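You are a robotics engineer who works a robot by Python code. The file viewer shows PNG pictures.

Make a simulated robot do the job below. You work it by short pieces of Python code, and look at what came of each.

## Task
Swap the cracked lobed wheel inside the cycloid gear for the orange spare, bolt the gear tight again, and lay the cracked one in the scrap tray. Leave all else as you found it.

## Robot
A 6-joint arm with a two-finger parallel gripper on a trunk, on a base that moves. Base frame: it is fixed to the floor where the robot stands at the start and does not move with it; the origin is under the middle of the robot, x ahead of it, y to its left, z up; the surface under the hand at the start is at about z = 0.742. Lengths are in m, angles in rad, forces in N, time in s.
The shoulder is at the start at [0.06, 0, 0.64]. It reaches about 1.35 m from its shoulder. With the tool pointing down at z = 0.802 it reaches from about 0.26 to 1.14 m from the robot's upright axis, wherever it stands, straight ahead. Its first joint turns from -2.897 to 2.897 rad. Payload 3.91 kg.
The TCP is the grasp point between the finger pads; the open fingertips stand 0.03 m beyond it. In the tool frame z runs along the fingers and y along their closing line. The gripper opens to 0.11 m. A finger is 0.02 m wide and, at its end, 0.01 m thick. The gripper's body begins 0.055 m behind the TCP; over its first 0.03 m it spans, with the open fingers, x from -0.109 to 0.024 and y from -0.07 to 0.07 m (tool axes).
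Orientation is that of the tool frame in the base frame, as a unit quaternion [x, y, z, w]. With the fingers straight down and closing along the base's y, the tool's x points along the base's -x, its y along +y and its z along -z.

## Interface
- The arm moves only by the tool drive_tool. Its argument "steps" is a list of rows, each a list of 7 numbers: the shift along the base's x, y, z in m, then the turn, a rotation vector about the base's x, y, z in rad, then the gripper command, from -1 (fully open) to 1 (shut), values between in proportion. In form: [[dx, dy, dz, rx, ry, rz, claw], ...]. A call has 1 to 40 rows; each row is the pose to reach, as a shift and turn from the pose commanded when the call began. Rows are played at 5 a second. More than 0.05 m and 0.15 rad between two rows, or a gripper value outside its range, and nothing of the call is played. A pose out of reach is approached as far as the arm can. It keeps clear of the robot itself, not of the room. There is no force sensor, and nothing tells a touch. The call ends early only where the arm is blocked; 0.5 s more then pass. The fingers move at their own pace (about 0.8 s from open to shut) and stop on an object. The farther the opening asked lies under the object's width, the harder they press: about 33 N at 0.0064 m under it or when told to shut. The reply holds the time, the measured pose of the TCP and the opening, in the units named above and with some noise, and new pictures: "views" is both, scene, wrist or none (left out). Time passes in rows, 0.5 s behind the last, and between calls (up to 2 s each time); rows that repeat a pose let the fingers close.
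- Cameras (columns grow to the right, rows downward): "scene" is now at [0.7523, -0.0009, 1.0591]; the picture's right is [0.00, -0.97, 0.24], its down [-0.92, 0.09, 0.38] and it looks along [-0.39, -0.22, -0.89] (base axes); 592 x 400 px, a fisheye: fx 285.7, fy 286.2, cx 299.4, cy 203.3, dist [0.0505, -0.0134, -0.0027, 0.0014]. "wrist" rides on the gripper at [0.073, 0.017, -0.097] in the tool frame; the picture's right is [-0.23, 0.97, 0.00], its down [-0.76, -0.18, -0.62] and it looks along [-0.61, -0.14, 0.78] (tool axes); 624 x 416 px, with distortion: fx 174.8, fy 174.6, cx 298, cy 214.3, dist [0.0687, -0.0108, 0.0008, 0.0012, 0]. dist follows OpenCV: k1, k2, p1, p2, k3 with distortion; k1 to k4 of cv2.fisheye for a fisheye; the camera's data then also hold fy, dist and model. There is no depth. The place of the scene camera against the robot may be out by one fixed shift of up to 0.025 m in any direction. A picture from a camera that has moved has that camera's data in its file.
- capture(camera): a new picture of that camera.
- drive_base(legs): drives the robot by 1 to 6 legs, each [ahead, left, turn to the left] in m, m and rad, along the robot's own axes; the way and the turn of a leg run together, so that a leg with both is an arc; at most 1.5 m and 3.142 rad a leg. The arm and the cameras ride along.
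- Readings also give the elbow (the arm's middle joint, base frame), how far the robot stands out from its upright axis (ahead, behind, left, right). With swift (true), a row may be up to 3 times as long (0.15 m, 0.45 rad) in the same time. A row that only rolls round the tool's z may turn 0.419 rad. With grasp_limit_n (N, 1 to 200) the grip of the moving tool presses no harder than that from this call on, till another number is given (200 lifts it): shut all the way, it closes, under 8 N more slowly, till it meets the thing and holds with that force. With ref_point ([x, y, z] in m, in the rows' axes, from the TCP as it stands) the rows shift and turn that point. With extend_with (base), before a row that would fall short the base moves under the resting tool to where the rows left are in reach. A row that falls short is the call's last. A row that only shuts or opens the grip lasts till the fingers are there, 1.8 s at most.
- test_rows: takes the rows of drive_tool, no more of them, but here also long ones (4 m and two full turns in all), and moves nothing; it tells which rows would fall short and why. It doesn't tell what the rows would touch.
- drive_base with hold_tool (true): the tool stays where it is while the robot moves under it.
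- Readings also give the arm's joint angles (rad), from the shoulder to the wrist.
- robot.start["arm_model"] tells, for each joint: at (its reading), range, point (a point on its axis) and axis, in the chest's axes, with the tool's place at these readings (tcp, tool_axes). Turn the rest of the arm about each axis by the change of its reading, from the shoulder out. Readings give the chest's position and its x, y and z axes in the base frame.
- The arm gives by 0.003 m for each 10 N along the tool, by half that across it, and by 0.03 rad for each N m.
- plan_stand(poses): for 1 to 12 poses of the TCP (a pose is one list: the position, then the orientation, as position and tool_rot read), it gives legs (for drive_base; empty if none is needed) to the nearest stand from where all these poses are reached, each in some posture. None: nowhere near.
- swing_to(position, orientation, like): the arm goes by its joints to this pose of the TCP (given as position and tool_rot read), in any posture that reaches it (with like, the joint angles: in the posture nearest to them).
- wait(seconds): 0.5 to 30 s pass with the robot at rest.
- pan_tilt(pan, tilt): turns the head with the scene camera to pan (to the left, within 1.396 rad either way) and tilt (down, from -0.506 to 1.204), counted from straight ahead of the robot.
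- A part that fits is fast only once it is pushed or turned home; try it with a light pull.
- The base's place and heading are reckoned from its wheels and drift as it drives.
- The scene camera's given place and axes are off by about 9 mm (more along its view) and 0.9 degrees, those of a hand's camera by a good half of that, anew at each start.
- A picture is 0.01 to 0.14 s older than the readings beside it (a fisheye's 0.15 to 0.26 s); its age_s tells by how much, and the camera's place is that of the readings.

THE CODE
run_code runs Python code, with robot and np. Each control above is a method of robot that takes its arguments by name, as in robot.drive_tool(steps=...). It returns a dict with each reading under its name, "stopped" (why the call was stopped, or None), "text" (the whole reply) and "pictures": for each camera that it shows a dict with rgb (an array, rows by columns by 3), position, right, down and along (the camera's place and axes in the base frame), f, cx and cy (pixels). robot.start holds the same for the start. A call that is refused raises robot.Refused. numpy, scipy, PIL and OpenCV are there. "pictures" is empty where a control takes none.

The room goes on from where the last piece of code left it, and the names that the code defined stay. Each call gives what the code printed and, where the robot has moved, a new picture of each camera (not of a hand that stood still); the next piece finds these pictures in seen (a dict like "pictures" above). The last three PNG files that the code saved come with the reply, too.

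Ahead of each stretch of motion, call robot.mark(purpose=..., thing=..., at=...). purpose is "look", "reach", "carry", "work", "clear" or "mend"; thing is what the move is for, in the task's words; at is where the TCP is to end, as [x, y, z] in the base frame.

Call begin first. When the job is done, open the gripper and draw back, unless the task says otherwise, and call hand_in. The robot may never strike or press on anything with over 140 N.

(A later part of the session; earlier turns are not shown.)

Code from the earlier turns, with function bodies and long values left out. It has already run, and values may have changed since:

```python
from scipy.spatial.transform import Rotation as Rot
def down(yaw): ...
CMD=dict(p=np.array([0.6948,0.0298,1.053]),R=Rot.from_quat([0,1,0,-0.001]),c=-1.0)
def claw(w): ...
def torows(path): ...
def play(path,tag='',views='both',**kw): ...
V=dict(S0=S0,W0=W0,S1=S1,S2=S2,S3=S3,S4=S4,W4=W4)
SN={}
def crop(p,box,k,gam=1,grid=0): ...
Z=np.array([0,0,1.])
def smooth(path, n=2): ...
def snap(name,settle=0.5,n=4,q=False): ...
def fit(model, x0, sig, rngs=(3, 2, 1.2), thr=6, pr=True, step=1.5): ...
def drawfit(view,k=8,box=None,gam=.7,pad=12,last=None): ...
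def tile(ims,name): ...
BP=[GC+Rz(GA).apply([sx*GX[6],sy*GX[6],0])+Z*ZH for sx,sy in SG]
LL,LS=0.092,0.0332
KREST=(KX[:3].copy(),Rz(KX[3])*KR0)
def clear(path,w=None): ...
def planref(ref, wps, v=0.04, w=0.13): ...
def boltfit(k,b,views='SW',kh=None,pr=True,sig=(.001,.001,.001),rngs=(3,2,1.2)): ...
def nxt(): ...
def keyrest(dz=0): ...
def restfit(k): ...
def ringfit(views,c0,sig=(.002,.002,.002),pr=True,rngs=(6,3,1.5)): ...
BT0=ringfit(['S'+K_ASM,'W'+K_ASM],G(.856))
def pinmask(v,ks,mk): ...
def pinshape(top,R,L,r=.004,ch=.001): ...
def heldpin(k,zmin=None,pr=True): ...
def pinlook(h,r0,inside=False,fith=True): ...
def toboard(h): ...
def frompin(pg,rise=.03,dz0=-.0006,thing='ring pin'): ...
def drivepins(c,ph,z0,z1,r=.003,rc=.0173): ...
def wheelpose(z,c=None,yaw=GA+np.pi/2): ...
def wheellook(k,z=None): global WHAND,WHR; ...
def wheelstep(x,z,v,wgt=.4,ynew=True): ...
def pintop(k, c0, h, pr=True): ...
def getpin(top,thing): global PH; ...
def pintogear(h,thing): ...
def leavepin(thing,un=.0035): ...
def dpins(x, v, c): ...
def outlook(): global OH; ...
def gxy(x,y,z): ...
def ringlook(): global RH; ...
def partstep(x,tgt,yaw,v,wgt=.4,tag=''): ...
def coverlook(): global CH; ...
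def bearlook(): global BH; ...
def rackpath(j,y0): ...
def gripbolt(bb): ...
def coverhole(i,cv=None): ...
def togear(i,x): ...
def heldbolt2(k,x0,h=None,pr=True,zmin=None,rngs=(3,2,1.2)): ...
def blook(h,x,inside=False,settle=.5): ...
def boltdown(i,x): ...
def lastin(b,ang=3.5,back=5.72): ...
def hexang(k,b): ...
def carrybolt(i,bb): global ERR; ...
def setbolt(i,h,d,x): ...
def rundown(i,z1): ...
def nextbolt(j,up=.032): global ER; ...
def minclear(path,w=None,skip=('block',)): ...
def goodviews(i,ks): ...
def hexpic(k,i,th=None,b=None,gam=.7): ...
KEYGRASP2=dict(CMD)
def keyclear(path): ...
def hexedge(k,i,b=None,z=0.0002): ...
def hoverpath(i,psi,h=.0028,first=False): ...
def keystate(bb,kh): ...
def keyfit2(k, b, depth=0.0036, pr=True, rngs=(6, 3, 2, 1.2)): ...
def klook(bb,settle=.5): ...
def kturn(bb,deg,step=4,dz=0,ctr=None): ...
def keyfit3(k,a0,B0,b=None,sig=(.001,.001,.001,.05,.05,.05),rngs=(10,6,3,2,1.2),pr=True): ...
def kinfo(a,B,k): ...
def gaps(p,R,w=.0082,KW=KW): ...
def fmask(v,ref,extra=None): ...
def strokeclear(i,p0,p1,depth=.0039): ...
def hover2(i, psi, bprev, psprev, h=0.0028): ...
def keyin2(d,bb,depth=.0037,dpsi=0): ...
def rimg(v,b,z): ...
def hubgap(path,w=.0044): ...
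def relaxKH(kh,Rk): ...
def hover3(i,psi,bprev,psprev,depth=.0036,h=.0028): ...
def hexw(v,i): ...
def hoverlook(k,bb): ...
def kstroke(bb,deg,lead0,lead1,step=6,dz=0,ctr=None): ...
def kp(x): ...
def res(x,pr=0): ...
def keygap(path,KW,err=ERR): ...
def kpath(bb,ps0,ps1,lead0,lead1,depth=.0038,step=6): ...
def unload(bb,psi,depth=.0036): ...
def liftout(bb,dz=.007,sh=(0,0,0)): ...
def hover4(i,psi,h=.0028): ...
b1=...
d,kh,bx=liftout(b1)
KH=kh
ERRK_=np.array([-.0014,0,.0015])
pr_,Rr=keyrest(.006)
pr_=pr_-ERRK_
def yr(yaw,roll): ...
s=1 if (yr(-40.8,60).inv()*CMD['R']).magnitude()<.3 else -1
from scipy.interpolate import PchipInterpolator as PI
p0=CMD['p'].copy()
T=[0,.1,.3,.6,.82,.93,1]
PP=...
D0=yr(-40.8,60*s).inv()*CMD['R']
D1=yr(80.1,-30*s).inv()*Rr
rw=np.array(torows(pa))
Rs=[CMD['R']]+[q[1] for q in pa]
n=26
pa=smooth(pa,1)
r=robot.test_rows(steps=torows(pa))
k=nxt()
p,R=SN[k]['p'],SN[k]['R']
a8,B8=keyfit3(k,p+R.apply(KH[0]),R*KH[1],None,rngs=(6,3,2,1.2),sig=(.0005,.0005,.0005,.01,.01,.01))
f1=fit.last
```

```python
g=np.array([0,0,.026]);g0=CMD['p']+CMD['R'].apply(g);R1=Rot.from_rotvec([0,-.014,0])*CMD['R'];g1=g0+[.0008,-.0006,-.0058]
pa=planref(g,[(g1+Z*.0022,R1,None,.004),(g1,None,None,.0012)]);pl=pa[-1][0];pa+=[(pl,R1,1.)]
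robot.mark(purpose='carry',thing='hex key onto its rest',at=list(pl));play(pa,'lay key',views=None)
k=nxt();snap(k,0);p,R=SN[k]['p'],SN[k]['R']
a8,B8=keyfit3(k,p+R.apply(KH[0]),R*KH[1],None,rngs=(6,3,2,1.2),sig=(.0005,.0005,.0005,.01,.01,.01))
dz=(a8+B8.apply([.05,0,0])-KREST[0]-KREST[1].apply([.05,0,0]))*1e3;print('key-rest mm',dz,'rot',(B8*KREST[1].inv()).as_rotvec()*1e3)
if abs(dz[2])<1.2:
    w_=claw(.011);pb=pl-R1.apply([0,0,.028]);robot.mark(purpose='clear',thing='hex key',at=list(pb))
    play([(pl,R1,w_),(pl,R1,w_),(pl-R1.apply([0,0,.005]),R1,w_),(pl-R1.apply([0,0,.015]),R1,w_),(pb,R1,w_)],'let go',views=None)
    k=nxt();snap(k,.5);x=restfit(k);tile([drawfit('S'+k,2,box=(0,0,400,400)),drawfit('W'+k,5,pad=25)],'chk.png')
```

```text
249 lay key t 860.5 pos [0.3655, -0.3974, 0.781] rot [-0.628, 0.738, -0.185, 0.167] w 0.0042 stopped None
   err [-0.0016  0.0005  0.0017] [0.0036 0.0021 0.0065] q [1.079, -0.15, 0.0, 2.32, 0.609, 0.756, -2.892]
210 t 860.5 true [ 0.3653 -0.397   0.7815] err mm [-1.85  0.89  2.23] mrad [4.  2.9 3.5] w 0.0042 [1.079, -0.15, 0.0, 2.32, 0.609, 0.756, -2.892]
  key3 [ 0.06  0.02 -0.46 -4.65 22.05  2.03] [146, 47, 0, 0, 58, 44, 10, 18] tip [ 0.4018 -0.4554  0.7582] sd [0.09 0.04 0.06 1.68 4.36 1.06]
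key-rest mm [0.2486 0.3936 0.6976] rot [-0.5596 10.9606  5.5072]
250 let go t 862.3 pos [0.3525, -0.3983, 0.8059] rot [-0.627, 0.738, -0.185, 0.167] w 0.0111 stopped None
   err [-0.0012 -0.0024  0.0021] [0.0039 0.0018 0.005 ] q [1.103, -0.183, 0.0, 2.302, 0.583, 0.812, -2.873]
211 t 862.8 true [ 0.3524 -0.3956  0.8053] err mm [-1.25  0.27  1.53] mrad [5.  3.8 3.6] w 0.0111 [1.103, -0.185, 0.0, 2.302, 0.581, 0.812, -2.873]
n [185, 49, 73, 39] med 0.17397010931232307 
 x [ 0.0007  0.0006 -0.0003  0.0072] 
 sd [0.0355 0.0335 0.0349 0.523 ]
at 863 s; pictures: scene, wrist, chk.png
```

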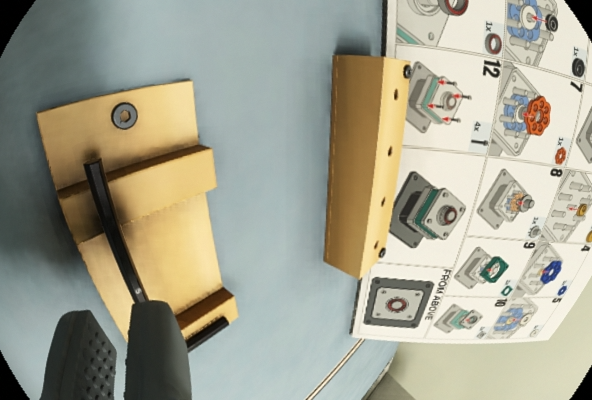

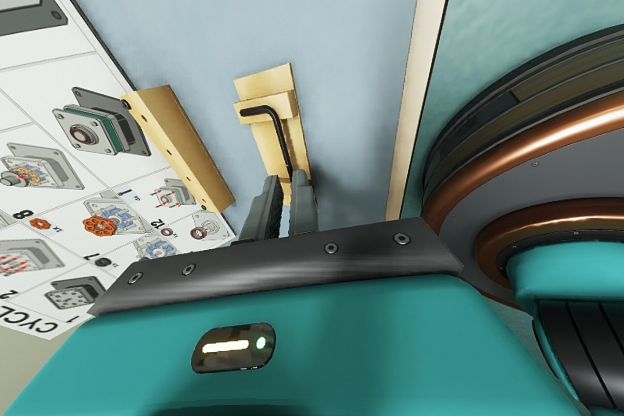

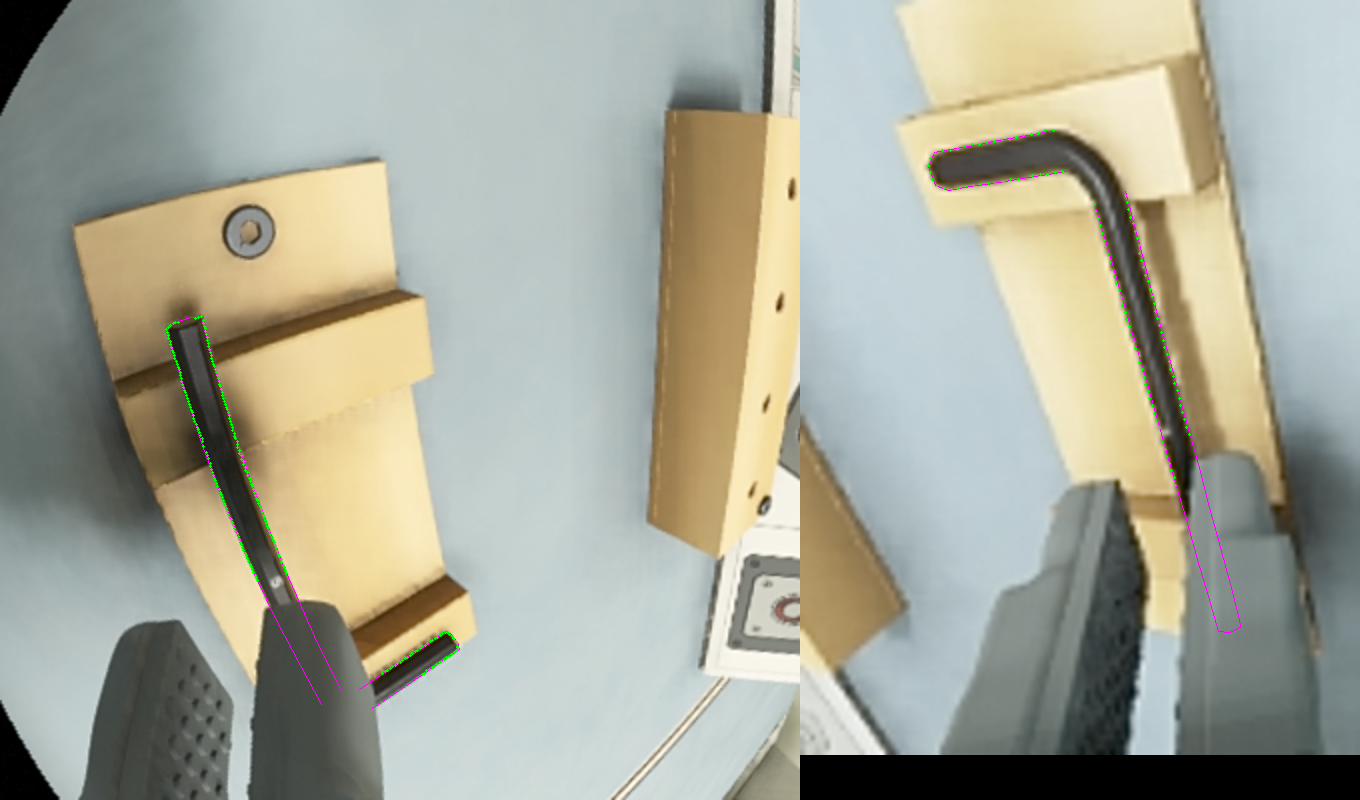

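```python
p0=CMD['p'].copy();pe=np.array([.48,-.105,.975])
PP=PI([0,.2,.55,1],np.array([p0,p0+[-.004,.008,.05],[.40,-.27,.945],pe]));Rf=down(np.radians(10));rv=(Rf*CMD['R'].inv()).as_rotvec();n=15;pa=[]
for t in np.linspace(0,1,n+1)[1:]:
    u=np.clip((t-.08)/.92,0,1);pa.append((PP(t),Rot.from_rotvec(rv*u)*CMD['R'],CMD['c']+(-1-CMD['c'])*np.clip((t-.2)/.5,0,1)))
pa=smooth(pa,1);clear(pa);print(robot.test_rows(steps=torows(pa))['text'][:100])
robot.mark(purpose='clear',thing='hex key, job done',at=list(pe));play(pa,'draw back',views=None);k=nxt();snap(k,.7)
tile([crop(V['S'+k],(0,0,592,400),2,.8)],'fin1.png')
tile([hexedge(k,i) for i in range(4)],'fin2.png')
```

```text
{}
every row is in reach
251 draw back t 867.0 pos [0.4768, -0.1059, 0.9764] rot [-0.088, 0.996, 0.0, 0.001] w 0.1094 stopped None
   err [-0.0032 -0.0009  0.0014] [ 0.0002 -0.002   0.0017] q [0.248, -0.279, 0.0, 2.009, 0.0, 1.41, -0.422]
212 t 867.7 true [ 0.4781 -0.105   0.9757] err mm [-1.87  0.04  0.69] mrad [-0.3 -0.5  0.3] w 0.1094 [0.248, -0.279, 0.0, 2.009, 0.0, 1.41, -0.422]
212 0 13.2 strength 0.06
212 1 24.2 strength 0.21
212 2 33.9 strength 0.36
212 3 57.3 strength 0.28
at 868 s; pictures: scene, wrist, fin1.png, fin2.png
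```

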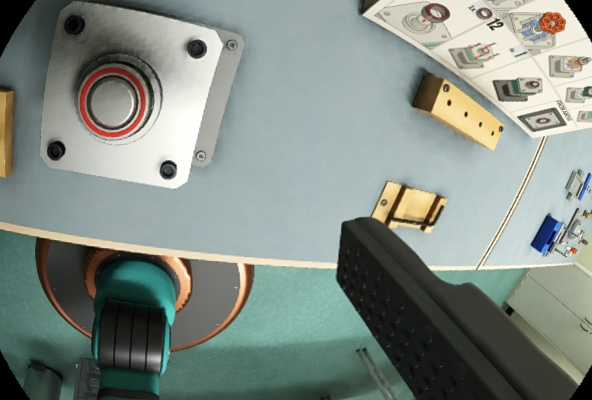

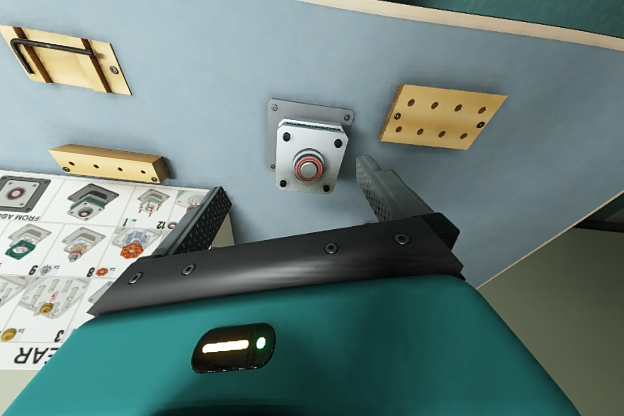

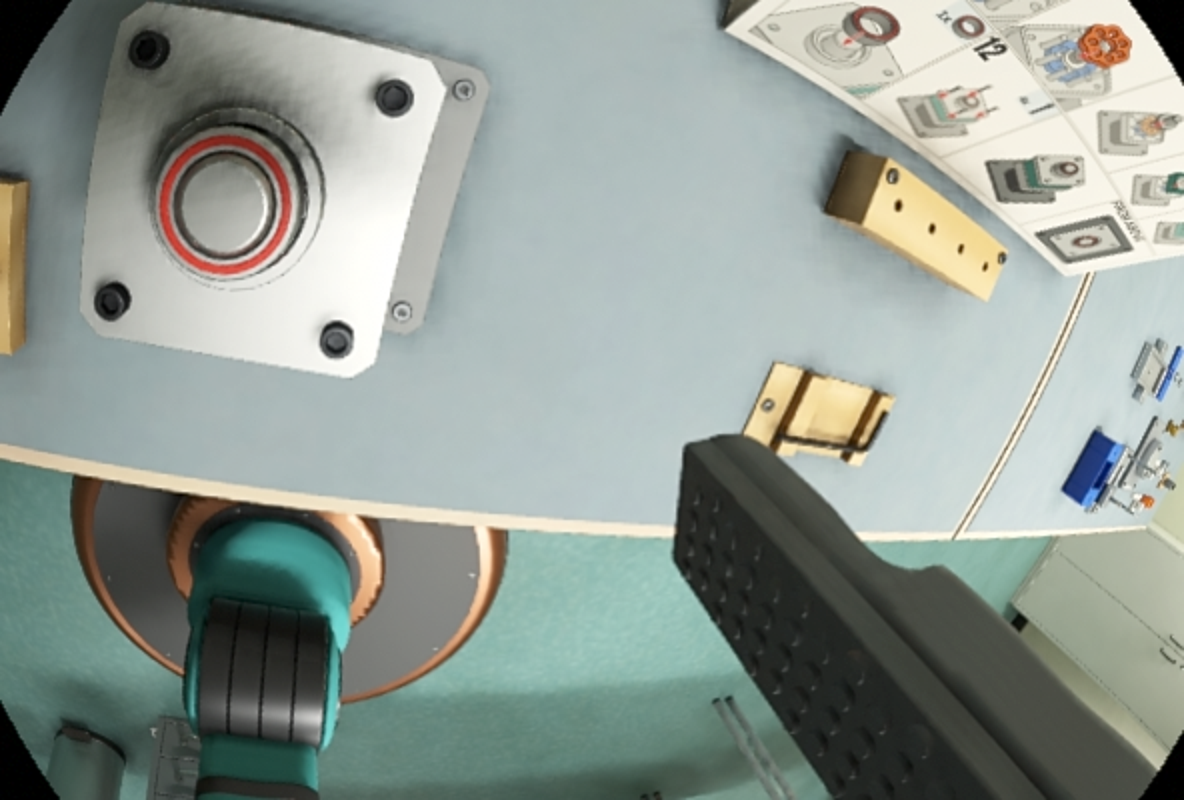

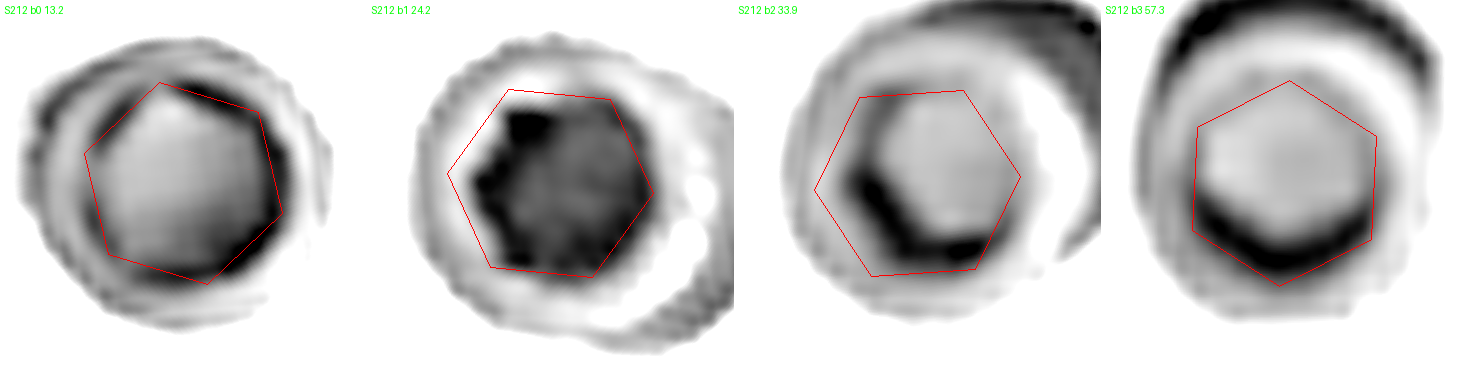

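```python
print('bearing at start',BT0);ringfit(['S212','W212'],BT0[:3]);ringfit(['S199','W199','W203','W206'],BT0[:3])
for i in range(4):
    b=boltfit('212',BP[i],sig=(.0005,.0005,.001),pr=False);print(i,((b-BP[i])*1e3).round(2))
tile([crop(V['S199'],(90,0,220,130),4,1),crop(V['W208'],(270,10,370,140),4,1),crop(V['S198'],(100,120,330,380),2,.7)],'fin3.png')
```

```text
bearing at start [ 0.5086 -0.0845  0.8564]
  bearing top [ 0.5087 -0.0844  0.8558  0.0165  0.0142] sd [0.04 0.07 0.25 0.03 0.03] [142, 122, 50, 43]
  bearing top [ 0.5086 -0.0849  0.8559  0.0166  0.0142] sd [0.02 0.03 0.04 0.02 0.02] [0, 0, 186, 158, 105, 89, 85, 75]
0 [ 0.16  0.3  -0.56]
1 [ 0.06  0.22 -0.29]
2 [ 0.15  0.18 -0.12]
3 [ 0.16  0.26 -0.34]
at 868 s; pictures: fin3.png
```

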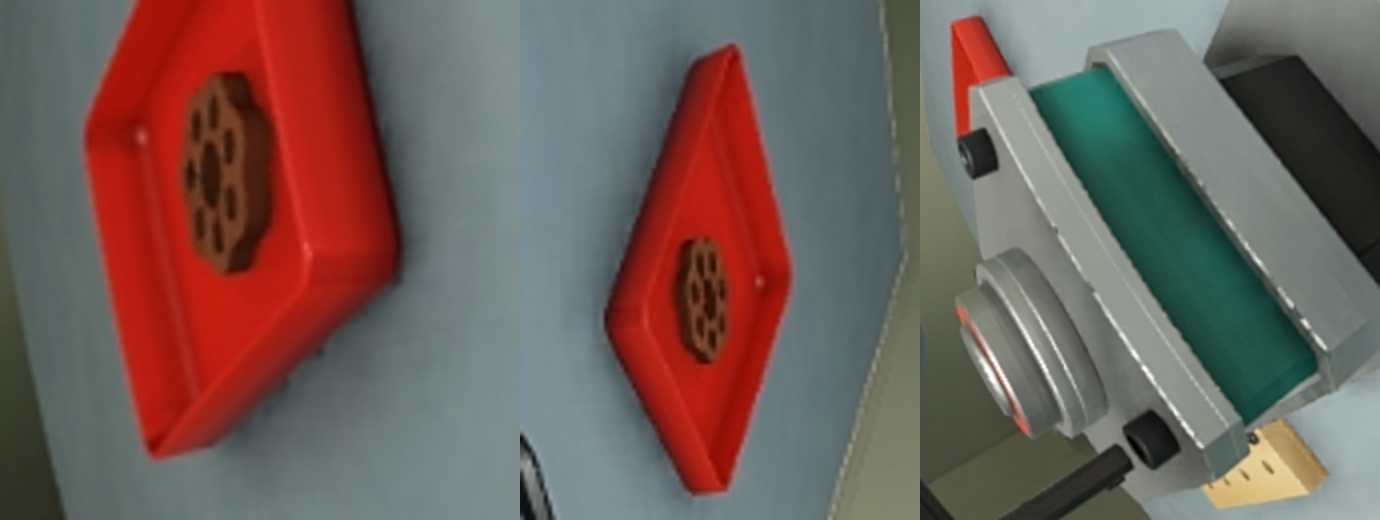

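Request:
hand_in()

```text
Handed in.
```

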